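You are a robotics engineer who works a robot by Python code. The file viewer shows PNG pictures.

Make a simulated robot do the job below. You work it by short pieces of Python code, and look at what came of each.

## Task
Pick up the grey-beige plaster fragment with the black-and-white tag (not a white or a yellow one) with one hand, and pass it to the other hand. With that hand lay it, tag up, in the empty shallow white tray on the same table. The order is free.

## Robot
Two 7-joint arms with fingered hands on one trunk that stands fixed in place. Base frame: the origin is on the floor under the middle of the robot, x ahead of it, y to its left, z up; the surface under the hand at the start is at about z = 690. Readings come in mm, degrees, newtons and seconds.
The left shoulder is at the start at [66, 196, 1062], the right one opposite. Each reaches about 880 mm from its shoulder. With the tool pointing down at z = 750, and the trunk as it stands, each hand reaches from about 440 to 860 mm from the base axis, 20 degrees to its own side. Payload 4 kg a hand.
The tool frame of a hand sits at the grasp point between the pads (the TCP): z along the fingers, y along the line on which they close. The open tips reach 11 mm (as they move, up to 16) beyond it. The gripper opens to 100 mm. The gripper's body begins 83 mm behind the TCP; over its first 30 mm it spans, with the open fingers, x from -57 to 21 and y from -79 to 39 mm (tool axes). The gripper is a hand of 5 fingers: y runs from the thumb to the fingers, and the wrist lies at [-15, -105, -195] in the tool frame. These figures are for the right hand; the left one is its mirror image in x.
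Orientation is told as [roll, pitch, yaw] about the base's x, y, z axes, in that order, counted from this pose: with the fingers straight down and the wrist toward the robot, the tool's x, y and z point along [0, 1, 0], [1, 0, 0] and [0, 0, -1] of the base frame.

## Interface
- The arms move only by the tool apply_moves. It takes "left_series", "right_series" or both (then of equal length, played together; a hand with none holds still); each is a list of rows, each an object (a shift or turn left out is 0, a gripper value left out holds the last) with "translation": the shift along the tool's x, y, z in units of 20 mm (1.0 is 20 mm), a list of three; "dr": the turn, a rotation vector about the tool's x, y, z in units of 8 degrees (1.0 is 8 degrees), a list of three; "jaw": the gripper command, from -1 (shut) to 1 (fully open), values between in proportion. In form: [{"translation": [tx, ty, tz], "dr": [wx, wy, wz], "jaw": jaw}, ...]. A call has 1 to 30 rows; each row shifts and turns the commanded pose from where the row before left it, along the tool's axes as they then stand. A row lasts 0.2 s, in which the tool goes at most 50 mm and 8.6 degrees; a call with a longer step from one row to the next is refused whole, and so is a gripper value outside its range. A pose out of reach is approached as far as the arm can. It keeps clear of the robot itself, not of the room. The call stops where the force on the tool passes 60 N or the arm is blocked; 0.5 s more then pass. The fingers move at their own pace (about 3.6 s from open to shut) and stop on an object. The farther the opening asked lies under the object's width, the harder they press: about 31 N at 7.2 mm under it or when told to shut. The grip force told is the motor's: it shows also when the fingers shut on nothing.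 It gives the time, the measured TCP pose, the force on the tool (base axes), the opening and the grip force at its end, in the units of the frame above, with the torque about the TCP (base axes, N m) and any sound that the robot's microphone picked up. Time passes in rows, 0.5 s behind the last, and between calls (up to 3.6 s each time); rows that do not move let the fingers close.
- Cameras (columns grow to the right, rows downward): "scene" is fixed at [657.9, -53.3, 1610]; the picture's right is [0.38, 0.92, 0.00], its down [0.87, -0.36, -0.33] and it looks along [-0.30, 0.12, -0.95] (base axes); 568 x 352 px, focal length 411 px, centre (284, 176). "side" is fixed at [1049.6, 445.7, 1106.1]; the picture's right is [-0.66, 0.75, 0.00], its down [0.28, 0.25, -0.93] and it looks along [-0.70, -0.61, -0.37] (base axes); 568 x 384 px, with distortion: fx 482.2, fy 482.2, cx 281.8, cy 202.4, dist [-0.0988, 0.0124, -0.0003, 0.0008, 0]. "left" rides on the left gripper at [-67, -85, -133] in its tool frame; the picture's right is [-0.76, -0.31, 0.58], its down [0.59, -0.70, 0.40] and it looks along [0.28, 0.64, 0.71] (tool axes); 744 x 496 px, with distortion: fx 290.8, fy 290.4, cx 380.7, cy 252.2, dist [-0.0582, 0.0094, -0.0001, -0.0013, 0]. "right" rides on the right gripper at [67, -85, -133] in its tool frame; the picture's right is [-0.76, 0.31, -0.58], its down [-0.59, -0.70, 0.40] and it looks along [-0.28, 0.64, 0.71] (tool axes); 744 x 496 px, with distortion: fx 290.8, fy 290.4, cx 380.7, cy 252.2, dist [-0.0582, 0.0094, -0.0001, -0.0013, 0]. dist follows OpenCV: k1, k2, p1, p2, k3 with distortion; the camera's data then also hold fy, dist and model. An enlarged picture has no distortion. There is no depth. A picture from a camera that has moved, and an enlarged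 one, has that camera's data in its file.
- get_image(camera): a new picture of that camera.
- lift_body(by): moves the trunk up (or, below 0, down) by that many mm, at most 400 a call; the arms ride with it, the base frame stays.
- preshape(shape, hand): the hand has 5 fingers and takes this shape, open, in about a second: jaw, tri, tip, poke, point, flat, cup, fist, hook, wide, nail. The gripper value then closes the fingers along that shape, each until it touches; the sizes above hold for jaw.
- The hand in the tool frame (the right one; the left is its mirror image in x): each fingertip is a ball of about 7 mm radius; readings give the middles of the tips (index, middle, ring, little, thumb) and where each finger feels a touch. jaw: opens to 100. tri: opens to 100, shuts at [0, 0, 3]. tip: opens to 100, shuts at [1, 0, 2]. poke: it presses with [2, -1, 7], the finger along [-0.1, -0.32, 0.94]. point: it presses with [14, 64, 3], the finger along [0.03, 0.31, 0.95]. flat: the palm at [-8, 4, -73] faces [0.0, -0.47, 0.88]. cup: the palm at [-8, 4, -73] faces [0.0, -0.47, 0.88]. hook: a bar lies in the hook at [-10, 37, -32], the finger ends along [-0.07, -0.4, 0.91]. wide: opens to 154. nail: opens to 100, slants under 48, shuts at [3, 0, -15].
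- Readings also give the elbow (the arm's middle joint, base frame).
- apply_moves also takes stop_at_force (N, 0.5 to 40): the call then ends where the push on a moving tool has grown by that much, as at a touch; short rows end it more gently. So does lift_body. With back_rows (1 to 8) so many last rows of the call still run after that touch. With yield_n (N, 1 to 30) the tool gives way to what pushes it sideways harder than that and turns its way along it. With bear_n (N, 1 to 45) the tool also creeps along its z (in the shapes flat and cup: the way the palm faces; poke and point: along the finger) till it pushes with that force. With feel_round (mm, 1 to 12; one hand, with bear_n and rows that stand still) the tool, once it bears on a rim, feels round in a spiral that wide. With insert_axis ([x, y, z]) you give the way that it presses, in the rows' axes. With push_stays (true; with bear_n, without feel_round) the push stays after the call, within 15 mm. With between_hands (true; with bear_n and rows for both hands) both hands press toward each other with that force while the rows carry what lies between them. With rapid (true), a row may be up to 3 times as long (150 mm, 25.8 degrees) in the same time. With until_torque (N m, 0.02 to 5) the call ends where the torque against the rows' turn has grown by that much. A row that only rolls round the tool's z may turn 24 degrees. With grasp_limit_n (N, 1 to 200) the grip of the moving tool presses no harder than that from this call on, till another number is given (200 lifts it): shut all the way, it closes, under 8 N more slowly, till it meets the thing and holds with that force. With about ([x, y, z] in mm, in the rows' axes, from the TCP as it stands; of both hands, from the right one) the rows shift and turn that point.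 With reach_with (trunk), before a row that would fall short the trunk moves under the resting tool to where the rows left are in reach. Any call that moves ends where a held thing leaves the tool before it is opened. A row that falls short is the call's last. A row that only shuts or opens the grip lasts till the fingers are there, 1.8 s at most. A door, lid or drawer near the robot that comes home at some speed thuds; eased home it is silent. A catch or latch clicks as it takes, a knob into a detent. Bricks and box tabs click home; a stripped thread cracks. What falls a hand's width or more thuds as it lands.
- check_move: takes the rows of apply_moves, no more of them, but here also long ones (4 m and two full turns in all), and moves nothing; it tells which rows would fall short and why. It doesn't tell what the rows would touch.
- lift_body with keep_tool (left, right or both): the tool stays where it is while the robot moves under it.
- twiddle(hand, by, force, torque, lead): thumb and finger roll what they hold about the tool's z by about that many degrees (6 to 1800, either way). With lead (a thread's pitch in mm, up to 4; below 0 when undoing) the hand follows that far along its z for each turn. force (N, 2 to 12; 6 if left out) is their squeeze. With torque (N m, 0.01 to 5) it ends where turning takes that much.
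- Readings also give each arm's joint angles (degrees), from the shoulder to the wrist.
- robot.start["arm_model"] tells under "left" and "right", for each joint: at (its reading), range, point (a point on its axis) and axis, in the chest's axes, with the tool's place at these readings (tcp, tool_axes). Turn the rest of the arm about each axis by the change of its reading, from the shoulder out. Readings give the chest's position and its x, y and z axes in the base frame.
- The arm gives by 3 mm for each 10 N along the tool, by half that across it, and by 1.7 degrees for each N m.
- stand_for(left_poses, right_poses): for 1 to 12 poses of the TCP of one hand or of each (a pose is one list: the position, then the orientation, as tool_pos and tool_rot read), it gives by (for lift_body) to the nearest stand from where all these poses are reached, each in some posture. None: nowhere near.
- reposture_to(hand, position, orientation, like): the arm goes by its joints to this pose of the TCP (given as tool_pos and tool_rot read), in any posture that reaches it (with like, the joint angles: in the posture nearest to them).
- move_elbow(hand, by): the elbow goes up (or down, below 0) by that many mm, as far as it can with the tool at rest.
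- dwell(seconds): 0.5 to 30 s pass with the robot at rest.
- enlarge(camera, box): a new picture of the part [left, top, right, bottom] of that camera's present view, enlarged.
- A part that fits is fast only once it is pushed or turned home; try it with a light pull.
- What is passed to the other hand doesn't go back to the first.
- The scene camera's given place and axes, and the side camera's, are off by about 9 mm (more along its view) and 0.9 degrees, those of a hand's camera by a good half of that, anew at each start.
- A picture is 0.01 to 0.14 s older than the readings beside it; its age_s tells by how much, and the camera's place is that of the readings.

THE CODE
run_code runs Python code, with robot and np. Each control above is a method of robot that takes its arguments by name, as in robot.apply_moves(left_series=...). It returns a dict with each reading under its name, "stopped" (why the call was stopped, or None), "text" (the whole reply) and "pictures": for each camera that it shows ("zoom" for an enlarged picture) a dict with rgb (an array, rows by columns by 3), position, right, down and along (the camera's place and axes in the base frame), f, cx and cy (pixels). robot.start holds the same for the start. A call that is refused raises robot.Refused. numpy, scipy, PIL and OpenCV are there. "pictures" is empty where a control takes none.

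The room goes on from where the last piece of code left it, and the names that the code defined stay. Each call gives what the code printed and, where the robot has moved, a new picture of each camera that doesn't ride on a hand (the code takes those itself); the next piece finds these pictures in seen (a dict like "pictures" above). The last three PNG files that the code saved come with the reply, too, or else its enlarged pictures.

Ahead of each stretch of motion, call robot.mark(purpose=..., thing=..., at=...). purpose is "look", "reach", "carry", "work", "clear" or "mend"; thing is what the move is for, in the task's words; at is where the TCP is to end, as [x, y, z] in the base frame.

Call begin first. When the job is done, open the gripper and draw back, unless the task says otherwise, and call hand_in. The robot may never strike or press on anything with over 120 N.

Request:
begin()

```text
The code runs in /workdir/runs/start0.
time: 0.0
left_tool_pos: [466.0, 268.2, 966.1]
left_tool_rot: [-0.1, 0.1, 0.0]
left_contact_force: [0.5, -0.2, 0.2]
left_wrist_torque: [-0.03, 0.04, -0.02]
left_width: 99.7
left_grasp_force: 0.0
left_shape: jaw
left_fingertips: [[-5.7, 55.2, 0.5], [10.6, 56.4, 3.7], [27.9, 57.5, 0.7], [43.2, 53.2, -20.8], [-0.8, -57.5, 3.0]]
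left_joint angles: [53.0, 50.3, -9.6, 132.1, 58.6, -114.9, 41.0]
left_elbow: [241.4, 457.6, 923.1]
right_tool_pos: [597.8, -185.1, 986.7]
right_tool_rot: [0.1, 0.0, 0.0]
right_contact_force: [0.1, 0.6, 0.0]
right_wrist_torque: [0.02, 0.01, 0.01]
right_width: 100.0
right_grasp_force: 0.1
right_shape: jaw
right_fingertips: [[5.5, 54.5, -0.2], [-10.2, 56.8, 4.2], [-27.7, 56.9, 0.1], [-43.4, 53.1, -21.0], [-0.5, -57.5, 3.1]]
right_joint angles: [69.7, 27.3, -24.3, 107.0, 37.4, -115.2, 32.3]
right_elbow: [350.4, -341.2, 935.8]
trunk travel left (down, up): [-262.0, 485.0]
chest position: [46.6, 0.1, 1065.7]
chest axes: [[0.988, -0.0002, -0.1542], [0.0002, 1.0, 0.0], [0.1542, 0.0, 0.988]]
at 0 s; pictures: scene, side
```

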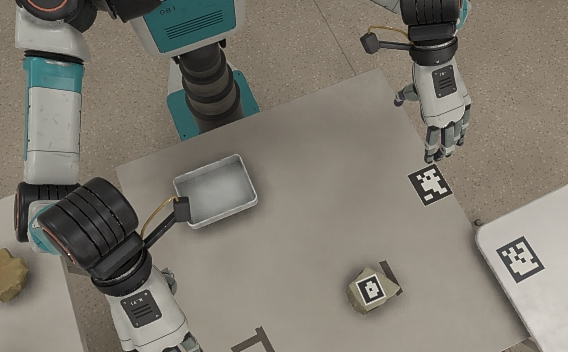

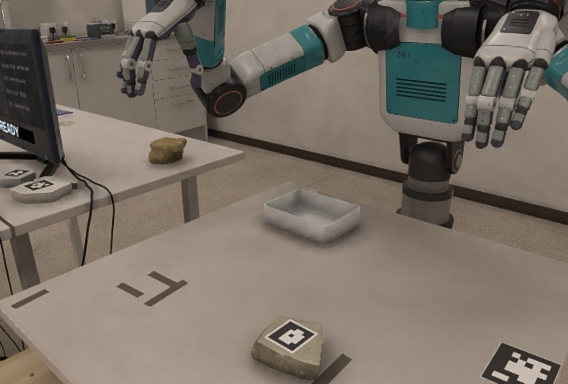

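```python
from PIL import Image
print(robot.start.keys())
for k,v in robot.start['pictures'].items(): print(k,{a:b for a,b in v.items() if a!='rgb'})
print(robot.start['arm_model'])
Z={}
Z['s1']=robot.enlarge(camera='scene',box=[330,245,420,325])['pictures']['zoom']
Z['d1']=robot.enlarge(camera='side',box=[235,299,345,384])['pictures']['zoom']
Z['s2']=robot.enlarge(camera='scene',box=[160,140,275,240])['pictures']['zoom']
for k,v in Z.items(): print(k,v['rgb'].shape,{a:b for a,b in v.items() if a!='rgb'})
```

```text
dict_keys(['stopped', 'text', 'time', 'left_tool_pos', 'left_tool_rot', 'left_contact_force', 'left_wrist_torque', 'left_width', 'left_grasp_force', 'left_shape', 'left_fingertips', 'left_joint angles', 'left_elbow', 'right_tool_pos', 'right_tool_rot', 'right_contact_force', 'right_wrist_torque', 'right_width', 'right_grasp_force', 'right_shape', 'right_fingertips', 'right_joint angles', 'right_elbow', 'trunk travel left (down, up)', 'chest position', 'chest axes', 'pictures', 'arm_model'])
scene {'position': array([ 657.9,  -53.3, 1610. ]), 'right': array([0.3825, 0.924 , 0.    ]), 'down': array([ 0.8735, -0.3616, -0.326 ]), 'along': array([-0.3012,  0.1247, -0.9454]), 'f': 410.9, 'cx': 284.0, 'cy': 176.0, 'age_s': 0.055}
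right {'position': array([ 512.3, -117.5, 1120.4]), 'right': array([ 0.3064, -0.7575,  0.5765]), 'down': array([-0.704 , -0.5879, -0.3985]), 'along': array([ 0.6408, -0.2838, -0.7133]), 'f': 290.8, 'cx': 380.7, 'cy': 252.2, 'fy': 290.4, 'dist': array([-0.0582,  0.0094, -0.0001, -0.0013,  0.    ]), 'model': 'radial', 'age_s': 0.044}
left {'position': array([ 384.2,  202.3, 1099.5]), 'right': array([-0.3072, -0.7561, -0.578 ]), 'down': array([-0.7034,  0.5895, -0.3972]), 'along': array([ 0.641 ,  0.2845, -0.7128]), 'f': 290.8, 'cx': 380.7, 'cy': 252.2, 'fy': 290.4, 'dist': array([-0.0582,  0.0094, -0.0001, -0.0013,  0.    ]), 'model': 'radial', 'age_s': 0.039}
side {'position': array([1049.6,  445.7, 1106.1]), 'right': array([-0.6577,  0.7533,  0.    ]), 'down': array([ 0.2811,  0.2455, -0.9278]), 'along': array([-0.6988, -0.6102, -0.3732]), 'f': 482.2, 'cx': 281.8, 'cy': 202.4, 'fy': 482.2, 'dist': array([-0.0988,  0.0124, -0.0003,  0.0008,  0.    ]), 'model': 'radial', 'age_s': 0.022}
{'left': {'at': [52.96, 50.34, -9.59, 132.15, 58.58, -114.91, 41.03], 'range': [[-66.0, 170.0], [-23.0, 147.0], [-147.0, 147.0], [2.0, 144.0], [-164.0, 164.0], [-115.0, 115.0], [-172.0, 172.0]], 'point': [[19.5, 125.2, 0.3], [19.5, 196.1, 0.3], [72.0, 275.4, -39.3], [215.6, 457.1, -110.0], [258.9, 411.9, -24.6], [296.4, 283.7, 144.3], [335.8, 283.7, 106.0]], 'axis': [[0.0, -1.0, 0.0], [0.602, 0.0, 0.7985], [-0.5096, -0.7699, 0.3842], [0.5059, -0.6293, -0.59], [-0.174, 0.5954, -0.7843], [-0.4572, -0.7543, -0.4712], [-0.7177, 0.0001, 0.6963]], 'slides': [False, False, False, False, False, False, False], 'tcp': [430.4, 268.7, -32.1], 'tool_axes': [[0.0002, 1.0, 0.0001], [0.988, -0.0002, 0.1541], [0.1541, 0.0001, -0.988]]}, 'right': {'at': [69.75, 27.33, -24.3, 106.97, 37.36, -115.17, 32.29], 'range':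 [[-66.0, 170.0], [-23.0, 147.0], [-147.0, 147.0], [2.0, 144.0], [-164.0, 164.0], [-115.0, 115.0], [-172.0, 172.0]], 'point': [[19.5, -125.3, 0.2], [19.5, -196.2, 0.2], [105.3, -243.5, -31.4], [320.6, -342.7, -81.1], [372.2, -303.8, 2.6], [421.3, -199.6, 184.7], [460.7, -199.6, 146.4]], 'axis': [[0.0, -1.0, 0.0], [-0.3457, 0.0, -0.9383], [0.8336, -0.4591, -0.3072], [-0.2504, -0.8097, 0.5308], [0.2276, 0.4836, 0.8452], [0.372, -0.8453, 0.3836], [0.7177, -0.0001, -0.6963]], 'slides': [False, False, False, False, False, False, False], 'tcp': [555.3, -184.6, 8.3], 'tool_axes': [[0.0001, 1.0, -0.0001], [0.9881, 0.0, 0.1541], [0.1541, -0.0001, -0.9881]]}}
s1 (352, 568, 3) {'position': array([ 657.9,  -53.3, 1610. ]), 'right': array([0.3825, 0.924 , 0.    ]), 'down': array([ 0.8735, -0.3616, -0.326 ]), 'along': array([-0.3012,  0.1247, -0.9454]), 'f': 1808.1, 'cx': -116.4, 'cy': -303.6, 'age_s': 0.055}
d1 (383, 568, 3) {'position': array([1049.6,  445.7, 1106.1]), 'right': array([-0.6577,  0.7533,  0.    ]), 'down': array([ 0.2811,  0.2455, -0.9278]), 'along': array([-0.6988, -0.6102, -0.3732]), 'f': 2109.3, 'cx': 247.6, 'cy': -424.3, 'age_s': 0.022}
s2 (352, 568, 3) {'position': array([ 657.9,  -53.3, 1610. ]), 'right': array([0.3825, 0.924 , 0.    ]), 'down': array([ 0.8735, -0.3616, -0.326 ]), 'along': array([-0.3012,  0.1247, -0.9454]), 'f': 1446.4, 'cx': 518.1, 'cy': 126.7, 'age_s': 0.055}
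at 0 s; pictures: 002_zoom.png, 003_zoom.png, 004_zoom.png
```

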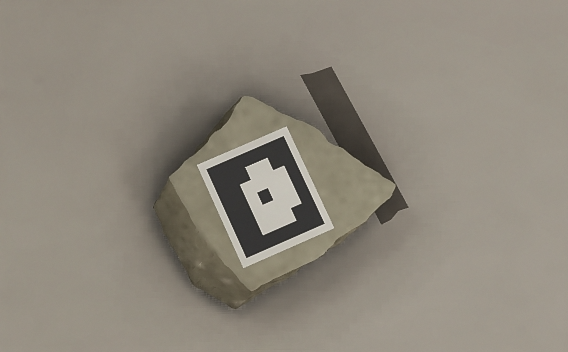

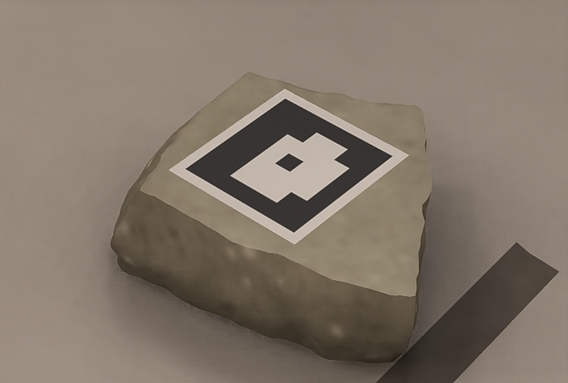

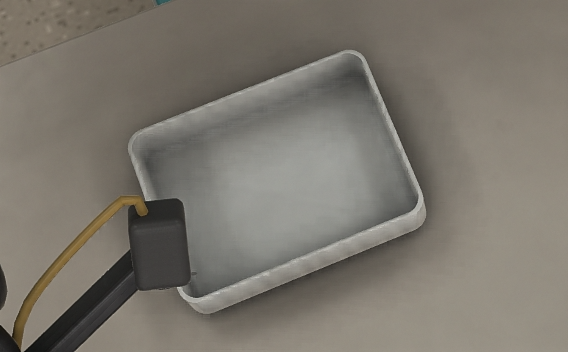

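```python
Z['d2']=robot.enlarge(camera='side',box=[250,170,375,255])['pictures']['zoom']
L0=robot.get_image(camera='left')['pictures']['left']; R0=robot.get_image(camera='right')['pictures']['right']
Image.fromarray(Z['d2']['rgb']).save('a.png');Image.fromarray(L0['rgb']).save('b.png');Image.fromarray(R0['rgb']).save('c.png')
```

```text
at 0 s; pictures: a.png, b.png, c.png
```

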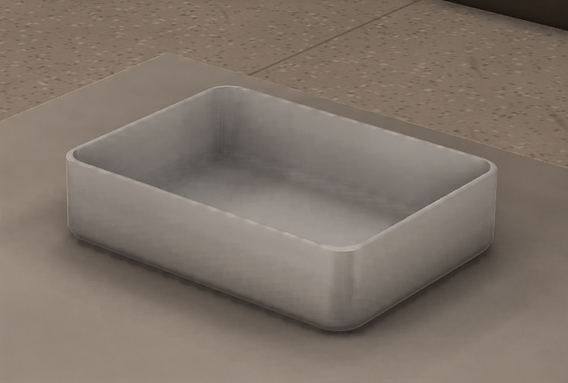

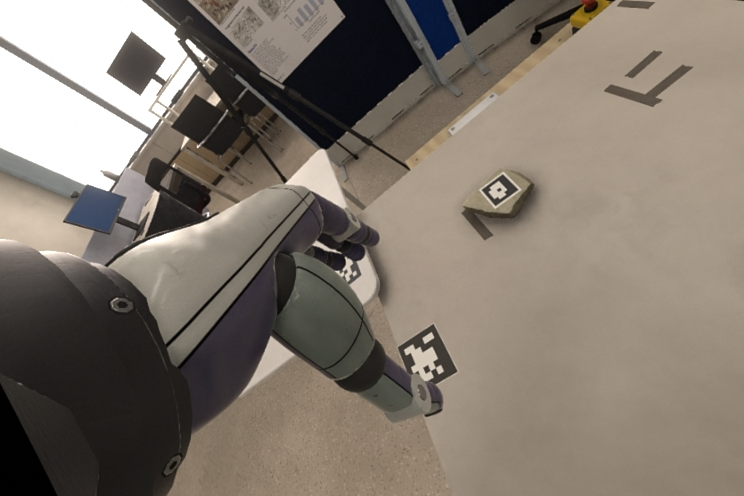

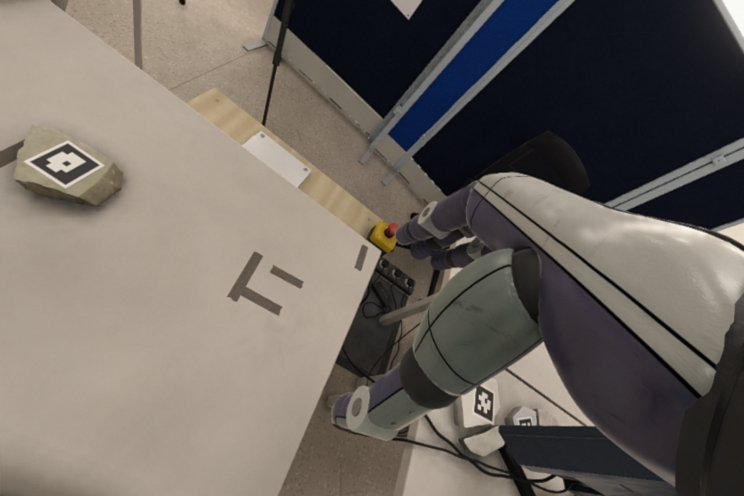

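```python
Z['l1']=robot.enlarge(camera='left',box=[440,150,565,245])['pictures']['zoom']
Z['r1']=robot.enlarge(camera='right',box=[0,110,150,220])['pictures']['zoom']
for k in ['l1','r1','d2']: print(k,Z[k]['rgb'].shape,{a:b for a,b in Z[k].items() if a!='rgb'})
```

```text
l1 (500, 744, 3) {'position': array([ 384.2,  202.3, 1099.5]), 'right': array([-0.3072, -0.7561, -0.578 ]), 'down': array([-0.7034,  0.5895, -0.3972]), 'along': array([ 0.641 ,  0.2845, -0.7128]), 'f': 1479.0, 'cx': -263.7, 'cy': 537.1, 'age_s': 0.039}
r1 (500, 744, 3) {'position': array([ 512.3, -117.5, 1120.4]), 'right': array([ 0.3064, -0.7575,  0.5765]), 'down': array([-0.704 , -0.5879, -0.3985]), 'along': array([ 0.6408, -0.2838, -0.7133]), 'f': 1197.6, 'cx': 1711.7, 'cy': 637.4, 'age_s': 0.044}
d2 (383, 568, 3) {'position': array([1049.6,  445.7, 1106.1]), 'right': array([-0.6577,  0.7533,  0.    ]), 'down': array([ 0.2811,  0.2455, -0.9278]), 'along': array([-0.6988, -0.6102, -0.3732]), 'f': 2162.1, 'cx': 145.4, 'cy': 145.8, 'age_s': 0.022}
at 0 s; pictures: 008_zoom.png, 009_zoom.png
```

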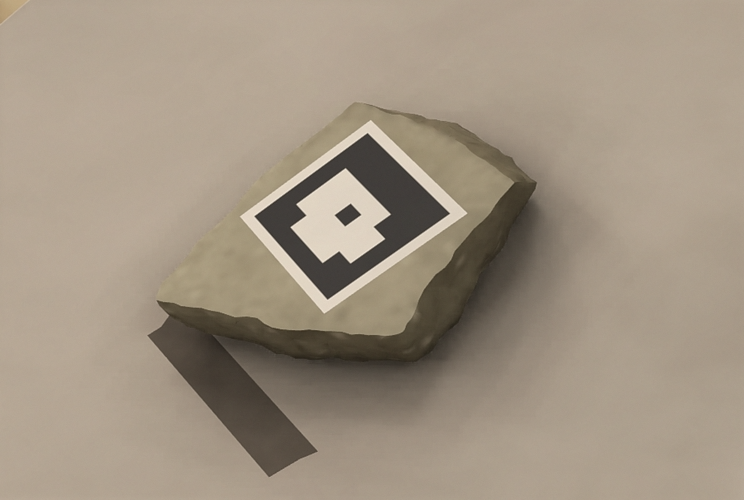

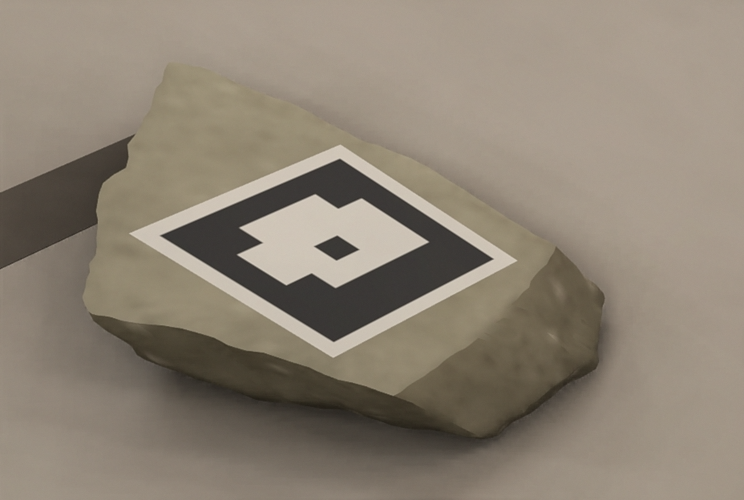

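```python
import cv2
from scipy.spatial.transform import Rotation as Rot
from scipy.optimize import least_squares
np.set_printoptions(precision=1,suppress=True,linewidth=160)
def ray(c,uv):
    u,v=uv
    if 'dist' in c and c['dist'] is not None:
        K=np.array([[c['f'],0,c['cx']],[0,c.get('fy',c['f']),c['cy']],[0,0,1]])
        x,y=cv2.undistortPoints(np.array([[[u,v]]],float),K,np.array(c['dist']))[0,0]
    else: x,y=(u-c['cx'])/c['f'],(v-c['cy'])/c['f']
    d=x*c['right']+y*c['down']+c['along']; return np.array(c['position'],float),d/np.linalg.norm(d)
def tri(obs):
    A=np.zeros((3,3));b=np.zeros(3);rs=[ray(c,uv) for c,uv in obs]
    for p,d in rs:
        M=np.eye(3)-np.outer(d,d);A+=M;b+=M@p
    X=np.linalg.solve(A,b)
    return X,np.array([np.linalg.norm(np.cross(X-p,d)) for p,d in rs])
def onz(c,uv,z):
    p,d=ray(c,uv);return p+d*(z-p[2])/d[2]
def proj(c,X):
    q=np.atleast_2d(X)-c['position'];x=q@c['right']/(q@c['along']);y=q@c['down']/(q@c['along'])
    if 'dist' in c and c['dist'] is not None:
        k1,k2,p1,p2,k3=c['dist'];r2=x*x+y*y;s=1+k1*r2+k2*r2*r2
        x,y=x*s+2*p1*x*y+p2*(r2+2*x*x),y*s+p1*(r2+2*y*y)+2*p2*x*y
    return np.stack([c['cx']+c['f']*x,c['cy']+c.get('fy',c['f'])*y],-1)
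O={'A':dict(s1=(287,127),d1=(409,155),l1=(324,313),r1=(129,234)),
'B':dict(s1=(333,228),d1=(295,244),l1=(240,217),r1=(340,145)),
'C':dict(s1=(244,268),d1=(169,169),l1=(371,121),r1=(517,261)),
'D':dict(s1=(197,166),d1=(286,89),l1=(467,213),r1=(334,358)),
'P1':dict(s1=(244,96),d1=(421,106),l1=(403,334),r1=(88,313)),
'P2':dict(s1=(395,185),d1=(416,295),l1=(157,299),r1=(168,63)),
'P3':dict(s1=(252,291),d1=(140,189),l1=(355,102),r1=(556,246)),
'P4':dict(s1=(169,177),d1=(248,72),l1=(516,181),r1=(396,396)),
'T1':dict(s1=(301,75),d1=(517,242),l1=(317,451)),
'T2':dict(s1=(332,67),d1=(559,271),l1=(270,477)),
'T3':dict(s1=(409,208),l1=(148,335))}
for n,o in O.items():
    print(n,*tri([(Z[k],uv) for k,uv in o.items()]), '| hands', *(tri([(Z[k],uv) for k,uv in o.items() if k in('l1','r1')]) if 'r1' in o else ()))
```

```text
A [649.7 155.7 727.7] [2.5 3.4 2.6 4.7] | hands [654.1 156.8 718.6] [0.1 0.1]
B [699.  155.  726.9] [2.7 3.2 3.1 4. ] | hands [703.8 156.  718.6] [0.9 0.9]
C [698.7 108.8 726.8] [2.9 3.8 4.2 4.3] | hands [704.3 109.7 716.7] [1.1 1.1]
D [649.3 109.4 727.4] [1.9 4.  4.  4.8] | hands [654.7 110.6 716.4] [0. 0.]
P1 [628.8 143.9 727. ] [2.1 3.7 3.  5. ] | hands [633.5 145.1 717. ] [0.1 0.1]
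P2 [692.8 190.2 726.4] [3.4 2.9 2.1 4. ] | hands [696.4 190.6 719.7] [0.7 0.7]
P3 [709.4 107.7 725.9] [2.9 3.7 4.2 4.3] | hands [715.1 108.6 716. ] [1.3 1.3]
P4 [649.2  94.7 726.6] [1.8 3.9 4.2 4.9] | hands [654.7  95.7 715.3] [0.3 0.3]
T1 [629.5 181.7 701.6] [1.6 1.  1.4] | hands
T2 [631.6 197.2 701.4] [1.8 0.9 1.5] | hands
T3 [707.4 201.1 694.6] [2.3 2.3] | hands
at 0 s; pictures: none, as the robot has not moved
```

```python
Z['s3']=robot.enlarge(camera='scene',box=[395,130,485,215])['pictures']['zoom']
Z['d3']=robot.enlarge(camera='side',box=[468,314,568,384])['pictures']['zoom']
Z['l3']=robot.enlarge(camera='left',box=[365,310,490,430])['pictures']['zoom']
```

```text
at 0 s; pictures: 010_zoom.png, 011_zoom.png, 012_zoom.png
```

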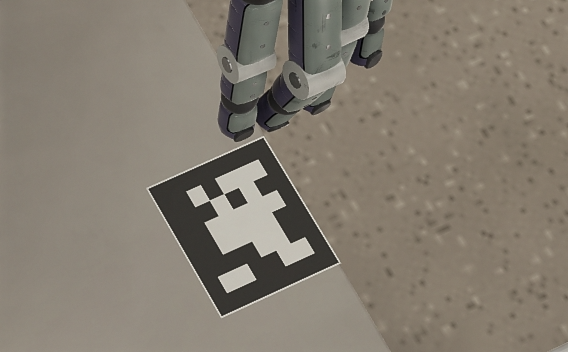

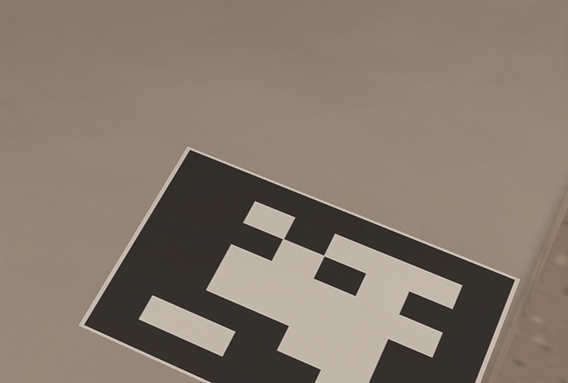

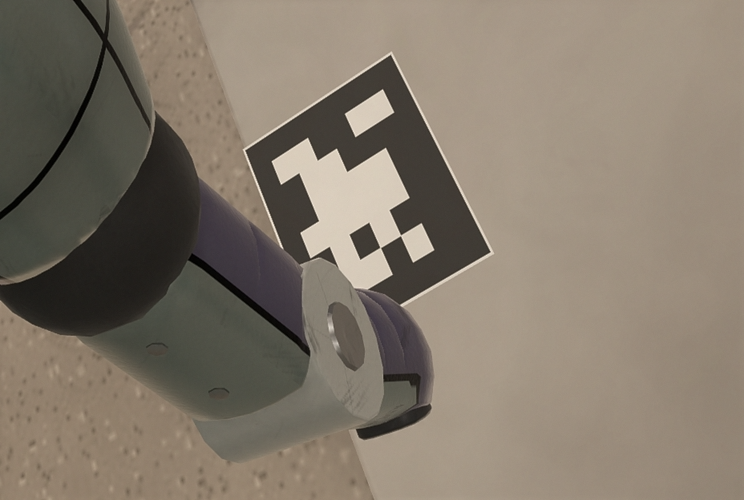

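```python
Z['s4']=robot.enlarge(camera='scene',box=[200,292,300,352])['pictures']['zoom']
Z['d4']=robot.enlarge(camera='side',box=[100,255,200,320])['pictures']['zoom']
Z['l4']=robot.enlarge(camera='left',box=[590,35,710,120])['pictures']['zoom']
Z['r4']=robot.enlarge(camera='right',box=[210,235,330,325])['pictures']['zoom']
im=Image.new('RGB',(568,740));im.paste(Image.fromarray(Z['s4']['rgb']),(0,0));im.paste(Image.fromarray(Z['d4']['rgb']),(0,352));im.save('a.png')
Image.fromarray(Z['l4']['rgb']).save('b.png');Image.fromarray(Z['r4']['rgb']).save('c.png')
```

```text
at 0 s; pictures: a.png, b.png, c.png
```

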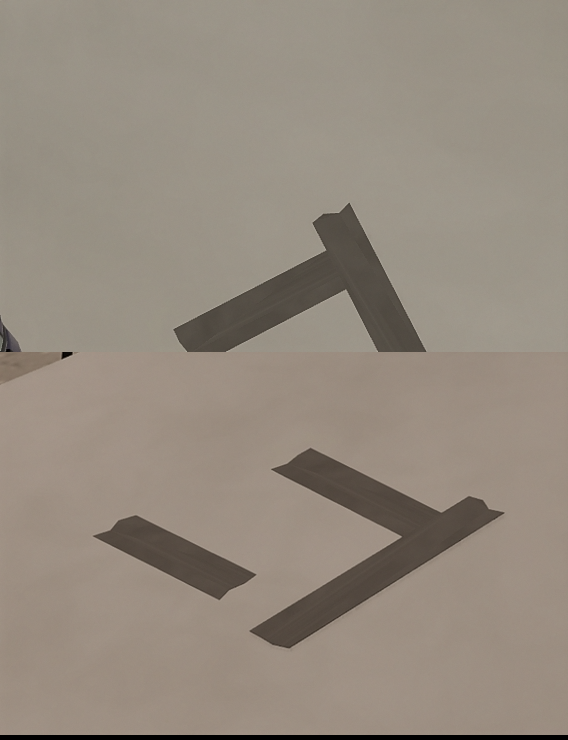

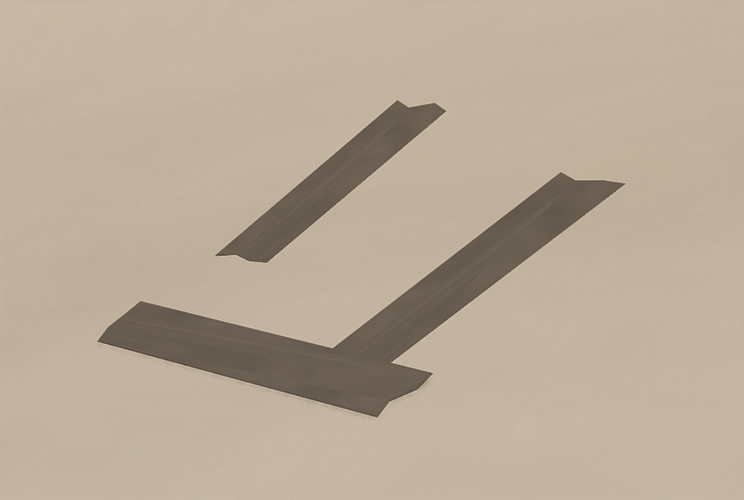

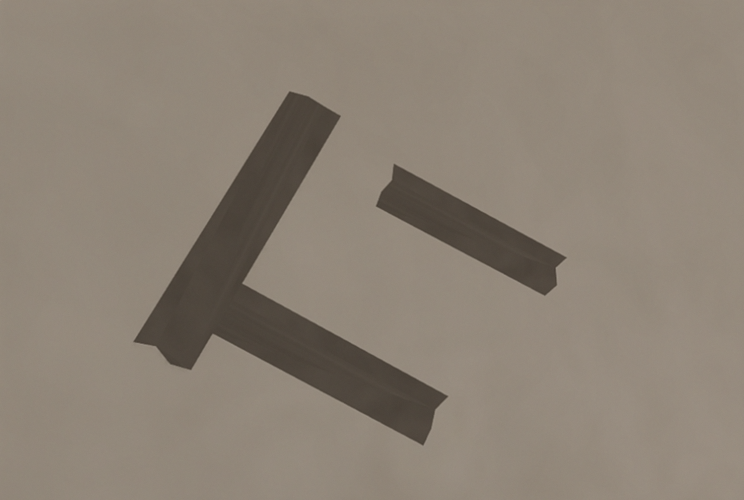

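```python
O.update({'M1':dict(s4=(350,203),d4=(505,161),l4=(377,417),r4=(133,342)),
'M2':dict(s4=(313,222),d4=(470,144),l4=(433,373),r4=(191,370)),
'M3':dict(s4=(327,251),d4=(442,161),l4=(391,363),r4=(213,334)),
'M4':dict(s4=(346,290),d4=(402,185),l4=(332,348),r4=(243,284)),
'M5':dict(s4=(174,329),d4=(311,96),l4=(625,183),r4=(423,445)),
'M6':dict(d4=(271,117),l4=(561,172),r4=(448,396)),
'M7':dict(d4=(290,296),l4=(97,341),r4=(290,91)),
'M8':dict(d4=(249,279),l4=(141,301),r4=(340,116)),
'M9':dict(d4=(93,184),l4=(397,100),r4=(567,258)),
'G1':dict(s3=(147,188),d3=(188,147),l3=(494,253)),
'G2':dict(s3=(222,318),d3=(79,325),l3=(392,52)),
'G3':dict(s3=(341,263),l3=(243,150)),
'G4':dict(s3=(263,137),d3=(519,279))})
cams='sdlr';names=list(O)
def corr(c,p):
    R=Rot.from_rotvec(np.radians(p[3:])).as_matrix();c2=dict(c)
    c2['position']=c['position']+p[:3]
    for k in('right','down','along'):c2[k]=R@c[k]
    return c2
X0=np.array([tri([(Z[k],uv) for k,uv in O[n].items()])[0] for n in names])
def res(v,sz=4):
    cp=v[:24].reshape(4,6);zt=v[24];X=v[25:].reshape(-1,3);r=[]
    for n,x in zip(names,X):
        for k,uv in O[n].items(): r+=list((proj(corr(Z[k],cp[cams.index(k[0])]),x)[0]-uv)/(3 if n[0]=='P' else 1.2))
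        if n[0] in 'TMG': r.append((x[2]-zt)/0.3)
    for i in range(4):
        s=1 if i<2 else .55
        r+=list(cp[i,:3]/(6*s))+list(cp[i,3:]/(.55*s))
    r.append((zt-690)/sz)
    return np.array(r)
for sz in (100,3):
    sol=least_squares(res,np.r_[np.zeros(24),690,X0.ravel()],args=(sz,))
    CP=sol.x[:24].reshape(4,6);print(sol.cost,sol.x[24]);print(np.round(CP,2).tolist())
    cov=np.linalg.inv(sol.jac.T@sol.jac);print(np.sqrt(np.diag(cov))[24:28])
XX=dict(zip(names,sol.x[25:].reshape(-1,3)))
for n in names:print(n,XX[n])
ZC={k:corr(v,CP[cams.index(k[0])]) for k,v in Z.items()}
for a,b in [((358,52),(497,167)),((419,207),(340,251)),((192,301),(67,155)),((130,137),(224,86))]: print(*tri([(ZC['s2'],a),(ZC['d2'],b)]))
```

```text
20.589968622195354 687.1113159100369
[[0.13, 1.97, -10.66, -0.26, -0.26, -0.56], [6.49, 2.53, -4.15, -0.0, -0.89, 0.06], [-4.94, -1.92, 8.39, -0.08, -0.06, 0.46], [2.94, 0.55, -3.91, 0.12, 0.22, -0.48]]
[3.9 2.4 2.3 3.7]
20.761293794150316 688.9312853661075
[[-0.01, 2.29, -11.19, -0.26, -0.25, -0.56], [5.34, 1.65, -3.51, -0.0, -0.88, 0.06], [-4.57, -2.17, 9.06, -0.08, -0.07, 0.46], [2.96, 0.97, -3.32, 0.14, 0.2, -0.48]]
[2.4 2.4 2.3 2.3]
A [656.9 155.3 718.8]
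B [706.7 154.5 718.8]
C [706.1 107.5 718.9]
D [656.3 108.3 718.7]
P1 [635.8 143.3 717.9]
P2 [700.6 190.3 718. ]
P3 [716.9 106.5 718.1]
P4 [656.1  93.4 718. ]
T1 [637.4 180.2 689. ]
T2 [639.6 196.  688.9]
T3 [714.3 199.  688.9]
M1 [ 658.2 -104.1  688.9]
M2 [ 659.2 -119.1  689. ]
M3 [ 670.  -118.2  688.8]
M4 [ 685.3 -116.6  688.8]
M5 [ 673.1 -178.6  688.9]
M6 [ 688.2 -177.4  688.9]
M7 [738.6 -95.  689. ]
M8 [ 740.9 -110.1  689. ]
M9 [ 742.9 -185.6  688.9]
G1 [485.5 332.  689. ]
G2 [568.  333.7 688.9]
G3 [566.4 410.2 688.9]
G4 [483.8 408.4 688.9]
[299.  -13.4 728.5] [0.6 0.6]
[410.9 -15.8 727.7] [0.8 0.8]
[ 412.4 -165.2  730. ] [0.8 0.8]
[ 297.2 -168.   728.4] [1.8 1.8]
at 0 s; pictures: none, as the robot has not moved
```

```python
SIL={'s1':[(244,96),(256,98),(275,110),(300,119),(322,134),(337,146),(350,152),(370,168),(392,181),(395,188),(385,203),(372,216),(355,232),(335,248),(310,261),(285,277),(262,292),(247,303),(236,309),(215,301),(192,283),(180,260),(165,235),(153,207),(160,193),(169,177),(190,155),(210,136),(226,124),(233,108)],
'd1':[(248,72),(270,78),(300,88),(340,94),(370,101),(400,104),(421,106),(426,120),(427,145),(431,170),(431,200),(428,230),(424,270),(420,310),(412,340),(404,355),(394,362),(360,361),(328,358),(300,347),(265,336),(230,322),(190,304),(160,287),(128,274),(118,264),(117,255),(110,245),(113,228),(125,200),(140,175),(155,152),(180,125),(215,100)],
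'l1':[(355,102),(380,108),(410,113),(435,120),(458,123),(485,140),(512,157),(522,171),(536,183),(531,198),(515,228),(495,262),(475,295),(455,325),(435,345),(420,360),(380,361),(340,359),(300,358),(270,351),(240,342),(205,333),(175,318),(162,309),(157,298),(162,282),(185,258),(215,225),(245,190),(275,163),(300,143),(330,122)],
'r1':[(168,63),(195,66),(230,78),(265,94),(295,103),(320,118),(360,137),(400,154),(420,160),(460,185),(500,212),(530,232),(556,246),(575,268),(595,281),(604,298),(602,320),(597,345),(598,365),(585,376),(560,388),(530,412),(500,432),(485,438),(450,432),(410,421),(370,413),(330,407),(280,402),(240,392),(200,380),(160,366),(135,354),(120,338),(100,326),(88,313),(83,298),(88,270),(96,240),(97,210),(103,183),(127,165),(129,145),(140,122),(155,95),(162,80)]}
YAW0=16.5
C0=np.array([680.,131.,689.])   # object frame origin: on table under the middle
Ro0=Rot.from_euler('z',YAW0,degrees=True).as_matrix()
g=np.stack(np.meshgrid(np.arange(-60,61.),np.arange(-70,71.),np.arange(0,30.),indexing='ij'),-1)
W=g.reshape(-1,3)@Ro0.T+C0;ok=np.ones(len(W),bool)
for k,p in SIL.items():
    m=np.zeros(Z[k]['rgb'].shape[:2],np.uint8);cv2.fillPoly(m,[np.array(p,np.int32)],1);m=cv2.dilate(m,np.ones((3,3),np.uint8))
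    uv=np.round(proj(ZC[k],W)).astype(int);ins=(uv[:,0]>=0)&(uv[:,1]>=0)&(uv[:,0]<m.shape[1])&(uv[:,1]<m.shape[0])
    o=np.zeros(len(W),bool);o[ins]=m[uv[ins,1],uv[ins,0]]>0;ok&=o
V=ok.reshape(g.shape[:3]);OBJ=g[V];print(V.sum()/1000,OBJ.mean(0),OBJ.min(0),OBJ.max(0))
for n in ['P1','P2','P3','P4','A','B','C','D']:print(n,(XX[n]-C0)@Ro0)
for u in range(-50,56,5):
    s=''
    for z in (2,8,12,16,20,24,28):
        w=np.where(V[:,u+70,z])[0]-60
        s+=f' z{z}:[{w.min():3d},{w.max():3d}]' if len(w) else f' z{z}:[       ]'
    print(f'{u:4d}',s)
print(proj(ZC['s2'],R0['position']+CP[3,:3]))
Z['dR']=robot.enlarge(camera='side',box=[90,0,240,110])['pictures']['zoom']
Z['dL']=robot.enlarge(camera='side',box=[420,0,568,160])['pictures']['zoom']
Z['sL']=robot.enlarge(camera='scene',box=[340,0,500,170])['pictures']['zoom']
```

```text
179.006 [ 4.1  1.  14.5] [-39. -50.   0.] [43. 52. 29.]
P1 [-38.9  24.3  28.9]
P2 [36.6 51.  29. ]
P3 [ 28.4 -34.   29.1]
P4 [-33.6 -29.3  29. ]
A [-15.3  29.8  29.8]
B [32.3 14.9 29.8]
C [ 18.4 -29.9  29.9]
D [-29.2 -15.   29.7]
 -50  z2:[       ] z8:[       ] z12:[       ] z16:[       ] z20:[       ] z24:[       ] z28:[       ]
 -45  z2:[ -8, 23] z8:[-16, 26] z12:[-12, 22] z16:[ -4,  7] z20:[       ] z24:[       ] z28:[       ]
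 -40  z2:[-24, 31] z8:[-27, 33] z12:[-26, 32] z16:[-24, 31] z20:[-22, 25] z24:[ -8,  9] z28:[       ]
 -35  z2:[-25, 33] z8:[-28, 34] z12:[-30, 33] z16:[-31, 33] z20:[-31, 31] z24:[-28, 30] z28:[-13, 27]
 -30  z2:[-26, 34] z8:[-29, 34] z12:[-31, 34] z16:[-32, 33] z20:[-33, 33] z24:[-33, 32] z28:[-33, 30]
 -25  z2:[-26, 34] z8:[-29, 35] z12:[-32, 35] z16:[-33, 34] z20:[-34, 34] z24:[-34, 33] z28:[-34, 31]
 -20  z2:[-27, 36] z8:[-30, 36] z12:[-33, 35] z16:[-34, 35] z20:[-34, 35] z24:[-34, 34] z28:[-35, 33]
 -15  z2:[-28, 37] z8:[-32, 36] z12:[-34, 36] z16:[-34, 35] z20:[-35, 35] z24:[-35, 35] z28:[-34, 34]
 -10  z2:[-30, 38] z8:[-33, 37] z12:[-35, 37] z16:[-35, 37] z20:[-35, 36] z24:[-35, 36] z28:[-34, 35]
  -5  z2:[-31, 38] z8:[-35, 38] z12:[-35, 38] z16:[-35, 37] z20:[-35, 37] z24:[-35, 37] z28:[-35, 36]
   0  z2:[-33, 39] z8:[-35, 39] z12:[-35, 38] z16:[-35, 38] z20:[-35, 38] z24:[-35, 38] z28:[-36, 37]
   5  z2:[-34, 39] z8:[-34, 40] z12:[-35, 40] z16:[-35, 40] z20:[-35, 39] z24:[-35, 39] z28:[-35, 38]
  10  z2:[-34, 40] z8:[-34, 41] z12:[-34, 41] z16:[-34, 41] z20:[-34, 40] z24:[-35, 40] z28:[-36, 39]
  15  z2:[-34, 39] z8:[-35, 42] z12:[-35, 42] z16:[-36, 41] z20:[-37, 41] z24:[-37, 41] z28:[-37, 39]
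  20  z2:[-34, 40] z8:[-36, 42] z12:[-38, 42] z16:[-38, 42] z20:[-38, 41] z24:[-38, 41] z28:[-39, 39]
  25  z2:[-26, 40] z8:[-32, 43] z12:[-35, 43] z16:[-36, 42] z20:[-37, 41] z24:[-38, 41] z28:[-38, 40]
  30  z2:[-17, 40] z8:[-23, 43] z12:[-29, 42] z16:[-33, 42] z20:[-31, 42] z24:[-30, 41] z28:[-29, 40]
  35  z2:[ -6, 38] z8:[-14, 43] z12:[-18, 42] z16:[-21, 42] z20:[-20, 41] z24:[-20, 41] z28:[-17, 40]
  40  z2:[  6, 36] z8:[ -3, 43] z12:[ -4, 42] z16:[ -4, 42] z20:[ -6, 41] z24:[ -6, 41] z28:[ -6, 40]
  45  z2:[ 29, 34] z8:[ 19, 41] z12:[ 13, 42] z16:[ 12, 41] z20:[ 11, 41] z24:[ 11, 40] z28:[ 13, 39]
  50  z2:[       ] z8:[       ] z12:[       ] z16:[ 33, 39] z20:[ 28, 39] z24:[ 28, 39] z28:[ 32, 38]
  55  z2:[       ] z8:[       ] z12:[       ] z16:[       ] z20:[       ] z24:[       ] z28:[       ]
[[179.1 287.3]]
at 0 s; pictures: 017_zoom.png, 018_zoom.png, 019_zoom.png
```

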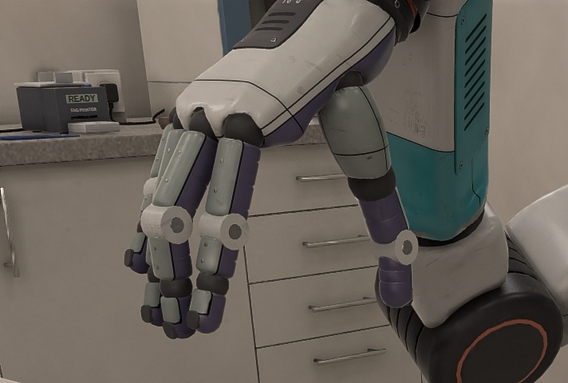

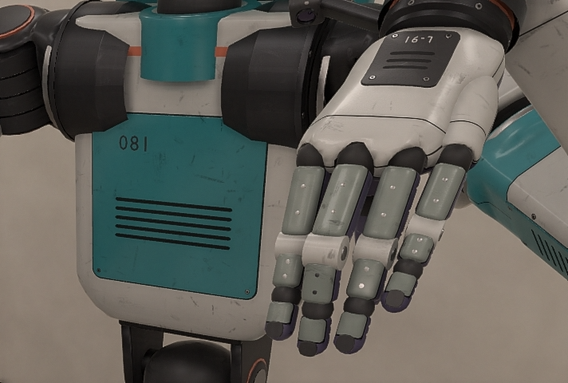

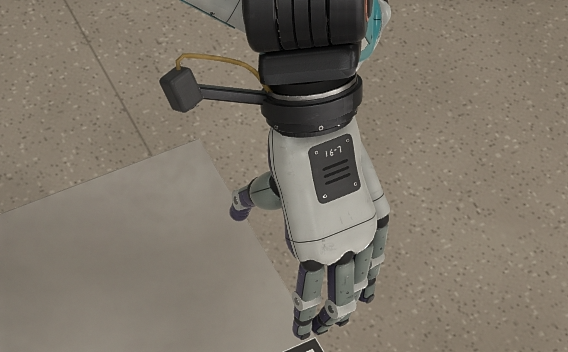

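```python
S=robot.start
R00=np.array([[0,1,0],[1,0,0],[0,0,-1.]]).T
def Rof(rpy): return Rot.from_euler('xyz',rpy,degrees=True).as_matrix()@R00
def rpyof(R): return Rot.from_matrix(R@R00.T).as_euler('xyz',degrees=True)
AM=S['arm_model']
def fk(h,q,chest=None):
    m=AM[h];R=np.eye(3);t=np.zeros(3);pts=[]
    for i in range(7):
        p=np.array(m['point'][i]);a=np.array(m['axis'][i]);a=a/np.linalg.norm(a)
        pts.append(R@p+t)
        Ri=cv2.Rodrigues(a*np.radians(q[i]-m['at'][i]))[0]
        t=t+R@(p-Ri@p);R=R@Ri
    cp,ca=chest if chest is not None else (np.array(S['chest position']),np.array(S['chest axes']).T)
    return cp+ca@(R@np.array(m['tcp'])+t),ca@R@np.array(m['tool_axes']).T,np.array(pts)@ca.T+cp
for h in('left','right'):
    p,R,pts=fk(h,S[h+'_joint angles']);print(p,rpyof(R));print(pts)
def ik(h,p,R,q0,chest=None,wc=0.0):
    rg=np.array(AM[h]['range']);q0=np.clip(q0,rg[:,0]+.5,rg[:,1]-.5)
    def f(q):
        pp,RR,_=fk(h,q,chest)
        mar=np.minimum(q-rg[:,0],rg[:,1]-q)
        return np.r_[pp-p,200*cv2.Rodrigues(RR@R.T)[0].ravel(),0.01*(q-q0),0.06*np.maximum(0,20-mar)]
    s=least_squares(f,q0,bounds=(rg[:,0],rg[:,1]),max_nfev=60)
    q=s.x;return q,np.linalg.norm(s.fun[:6]),np.minimum(q-rg[:,0],rg[:,1]-q).min()
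qL=np.array(S['left_joint angles']);qR=np.array(S['right_joint angles'])
print('tool z for roll -30',Rof([-30,0,0])[:,2])
print('pick',*ik('left',C0+Ro0@[3,14,21],Rof([-30,0,15]),qL))
for P in ([560,0,850],[520,-20,820],[600,0,820]):
  for yw in (0,15,30):
    print(P,yw,*ik('left',np.array(P),Rof([-30,0,yw]),qL),'|',*ik('right',np.array(P),Rof([30,0,yw]),qR))
for yw in (0,15,30,45,60,90):
    q,e,m=ik('right',np.array([355,-100,715.]),Rof([30,0,yw]),qR);print('tray',yw,q,round(e,1),round(m,1),fk('right',q)[2][3], robot.stand_for(right_poses=[[355,-100,715,30,0,yw]])['text'])
ZC.update({k:corr(Z[k],CP[cams.index(k[0])]) for k in('dR','dL','sL')})
for k,h,fn in(('dR','right','a.png'),('dL','left','b.png'),('sL','left','c.png')):
    T=np.array(S[h+'_fingertips'])@Rof(S[h+'_tool_rot']).T+S[h+'_tool_pos'];im=Z[k]['rgb'].copy()
    for u,v in proj(ZC[k],T):cv2.circle(im,(int(u),int(v)),3,(0,255,0),-1)
    for u,v in proj(Z[k],T):cv2.circle(im,(int(u),int(v)),2,(255,0,0),-1)
    Image.fromarray(im).save(fn)
```

```text
[467.1 268.5 967.7] [-0.   0.  -0.1]
[[  65.9  125.3 1063. ]
 [  66.   196.2 1063. ]
 [ 111.8  275.4 1015.8]
 [ 243.   457.   923.8]
 [ 298.9  411.9 1001.5]
 [ 362.   283.8 1162.7]
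 [ 395.   283.7 1118.8]]
[ 596.2 -184.2  987.8] [0.  0.1 0. ]
[[  65.9 -125.2 1062.9]
 [  65.9 -196.1 1062.9]
 [ 145.7 -243.4 1018.4]
 [ 350.7 -342.5  935.9]
 [ 414.6 -303.6 1010.6]
 [ 491.2 -199.4 1182.9]
 [ 524.2 -199.3 1138.9]]
tool z for roll -30 [ 0.  -0.5 -0.9]
pick [ 40.7  25.6 -26.6  87.2  31.8 -59.6  49.2] 0.0019470661788507778 48.567559010953396
[560, 0, 850] 0 [ 48.9  23.6 -36.4 116.1  35.7 -84.1  62.3] 0.0010386873964816593 27.903455297492442 | [ 42.9  14.2 -26.6 116.1  29.7 -90.5  52.3] 0.00019723814813615745 24.483452941176253
[560, 0, 850] 15 [ 45.   16.3 -35.  119.5  18.7 -94.4  71.6] 0.0037219617027742036 20.620343201434423 | [ 48.6  21.9 -30.7 110.   48.2 -82.3  42.6] 0.00022605084242692194 32.69871329880759
[560, 0, 850] 30 [  55.7   21.8  -51.3  120.    15.8 -100.5   98.1] 0.0092337059621719 14.518192686730771 | [ 49.8  18.  -25.8 101.9  58.4 -86.   23.2] 0.0002576021628639752 29.026763630208464
[520, -20, 820] 0 [ 40.9  20.6 -36.8 122.1  28.1 -85.8  62.9] 0.012886085021244071 21.926956471598373 | [ 34.7  19.2 -26.1 124.   29.7 -88.4  53.5] 0.0009481901105213336 19.995098924096396
[520, -20, 820] 15 [ 42.9  19.8 -43.7 124.7  15.4 -93.1  80.3] 0.05877493309785137 19.291572657226922 | [ 37.3  21.4 -24.  118.2  44.9 -84.9  38.9] 0.00031571348220437963 25.8464349687286
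[520, -20, 820] 30 [  50.7   20.3  -55.5  124.4    9.3 -102.7  101.4] 0.018479392690750093 12.325375505512909 | [ 40.2  19.8 -21.4 110.4  56.9 -87.2  22. ] 0.00025639032207082677 27.792624898958508
[600, 0, 820] 0 [ 46.3  18.  -32.1 106.3  32.6 -80.   53. ] 0.001847634197052036 35.00103930243806 | [ 47.2  19.3 -33.7 106.3  33.5 -79.1  54.4] 0.000482944624044786 35.92289681995375
[600, 0, 820] 15 [ 45.3  15.7 -35.2 110.2  18.3 -86.   68.8] 0.00671773456667124 29.01905663499639 | [ 46.3  14.2 -24.7  99.7  43.6 -81.5  31.4] 0.0005442938168591606 33.490896789565824
[600, 0, 820] 30 [ 50.7  17.6 -46.  110.9  10.7 -93.1  90.2] 0.0018481548689058757 21.85906045646246 | [ 50.   12.6 -22.3  90.8  54.7 -84.5  13.7] 0.0010164375967823167 30.468955492182843
tray 0 [ -5.1  46.5 -21.8 144.   22.5 -60.3  61.7] 0.6 0.0 [  34.4 -437.5  819. ] by: 100.0
tray 15 [ -2.7  46.8 -17.  139.2  43.4 -58.2  39.5] 0.0 4.8 [  46.2 -440.3  820.6] by: 0.0
tray 30 [  5.6  51.1 -21.  133.2  61.6 -57.1  22.1] 0.0 10.8 [  81.5 -456.3  837.6] by: 0.0
tray 45 [  8.9  40.3 -14.8 126.6  72.5 -74.2   1. ] 0.0 17.4 [  95.3 -412.   795.9] by: 0.0
tray 60 [ 14.7  32.3 -13.5 119.8  77.  -89.8 -12.7] 0.0 24.2 [ 125.1 -373.5  773.5] by: 0.0
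tray 90 [ 34.1  36.3 -34.5 107.2  91.4 -96.4 -31.3] 0.0 18.6 [ 210.8 -385.6  814.3] by: 0.0
at 0 s; pictures: scene, side, a.png, b.png, c.png
```

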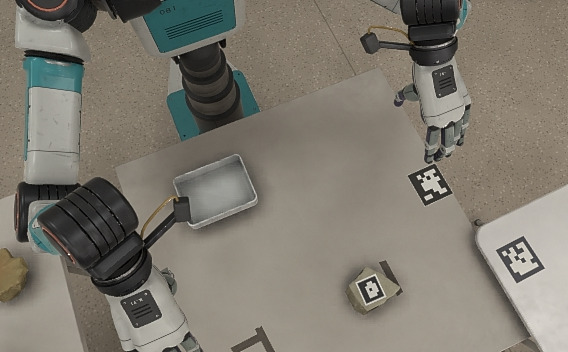

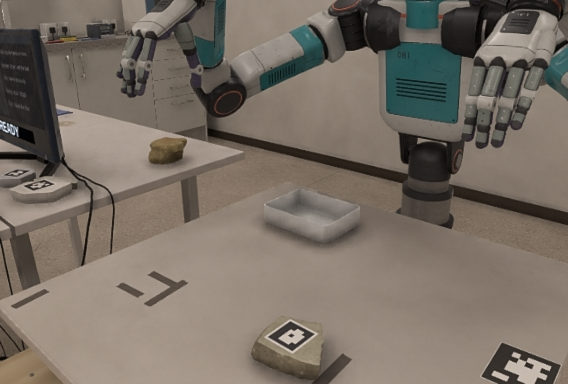

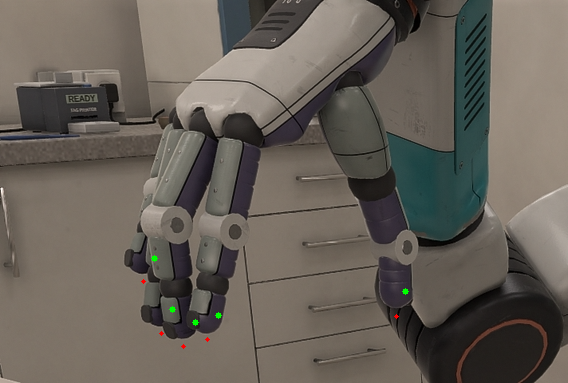

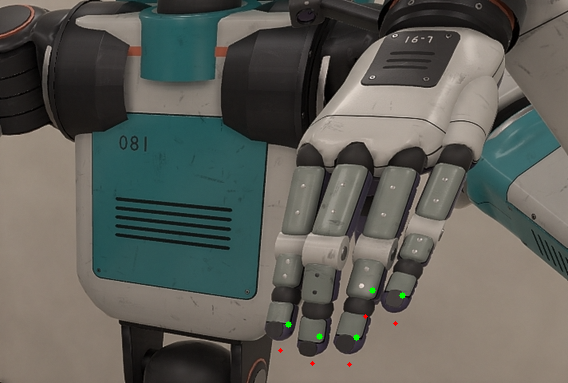

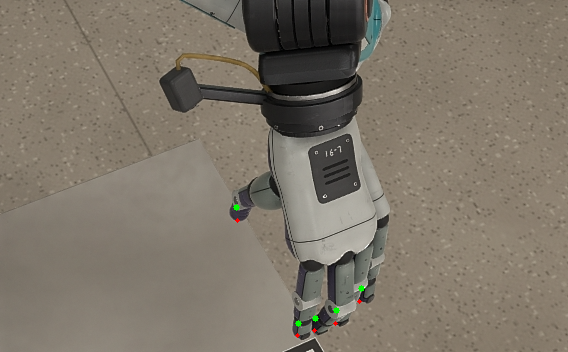

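```python
robot.mark(purpose='reach',thing='plaster fragment',at=S['right_tool_pos'])
r=robot.preshape(shape='tri',hand='right');print(r['text'])
Z['dR2']=robot.enlarge(camera='side',box=[105,0,225,105])['pictures']['zoom']
Z['sR2']=robot.enlarge(camera='scene',box=[20,170,230,352])['pictures']['zoom']
R1=robot.get_image(camera='right')['pictures']['right']
Image.fromarray(Z['dR2']['rgb']).save('a.png');Image.fromarray(Z['sR2']['rgb']).save('b.png');Image.fromarray(R1['rgb']).save('c.png')
```

```text
time: 0.9
left_tool_pos: [465.9, 268.2, 966.1]
left_tool_rot: [-0.1, 0.1, 0.0]
left_contact_force: [1.2, -1.2, 0.3]
left_wrist_torque: [-0.01, -0.02, 0.0]
left_width: 99.7
left_grasp_force: 0.0
left_shape: jaw
left_fingertips: [[-5.7, 55.2, 0.5], [10.6, 56.4, 3.7], [27.9, 57.5, 0.7], [43.2, 53.2, -20.8], [-0.8, -57.5, 3.0]]
left_joint angles: [53.0, 50.3, -9.6, 132.1, 58.6, -114.9, 41.0]
left_elbow: [241.4, 457.6, 923.1]
right_tool_pos: [597.8, -185.2, 986.7]
right_tool_rot: [0.1, 0.0, 0.0]
right_contact_force: [0.2, 0.4, -0.3]
right_wrist_torque: [-0.03, -0.01, 0.0]
right_width: 99.8
right_grasp_force: 0.0
right_shape: tri
right_fingertips: [[8.9, 55.1, 0.0], [-9.0, 56.9, 4.2], [-24.0, -15.7, -34.9], [-34.4, -14.0, -42.9], [-0.5, -57.5, 3.1]]
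right_joint angles: [69.7, 27.3, -24.3, 107.0, 37.3, -115.2, 32.3]
right_elbow: [347.5, -343.4, 935.1]
trunk travel left (down, up): [-262.0, 485.0]
chest position: [46.6, 0.1, 1065.7]
chest axes: [[0.988, -0.0002, -0.1542], [0.0002, 1.0, 0.0], [0.1542, 0.0, 0.988]]
at 1 s; pictures: scene, side, a.png, b.png, c.png
```

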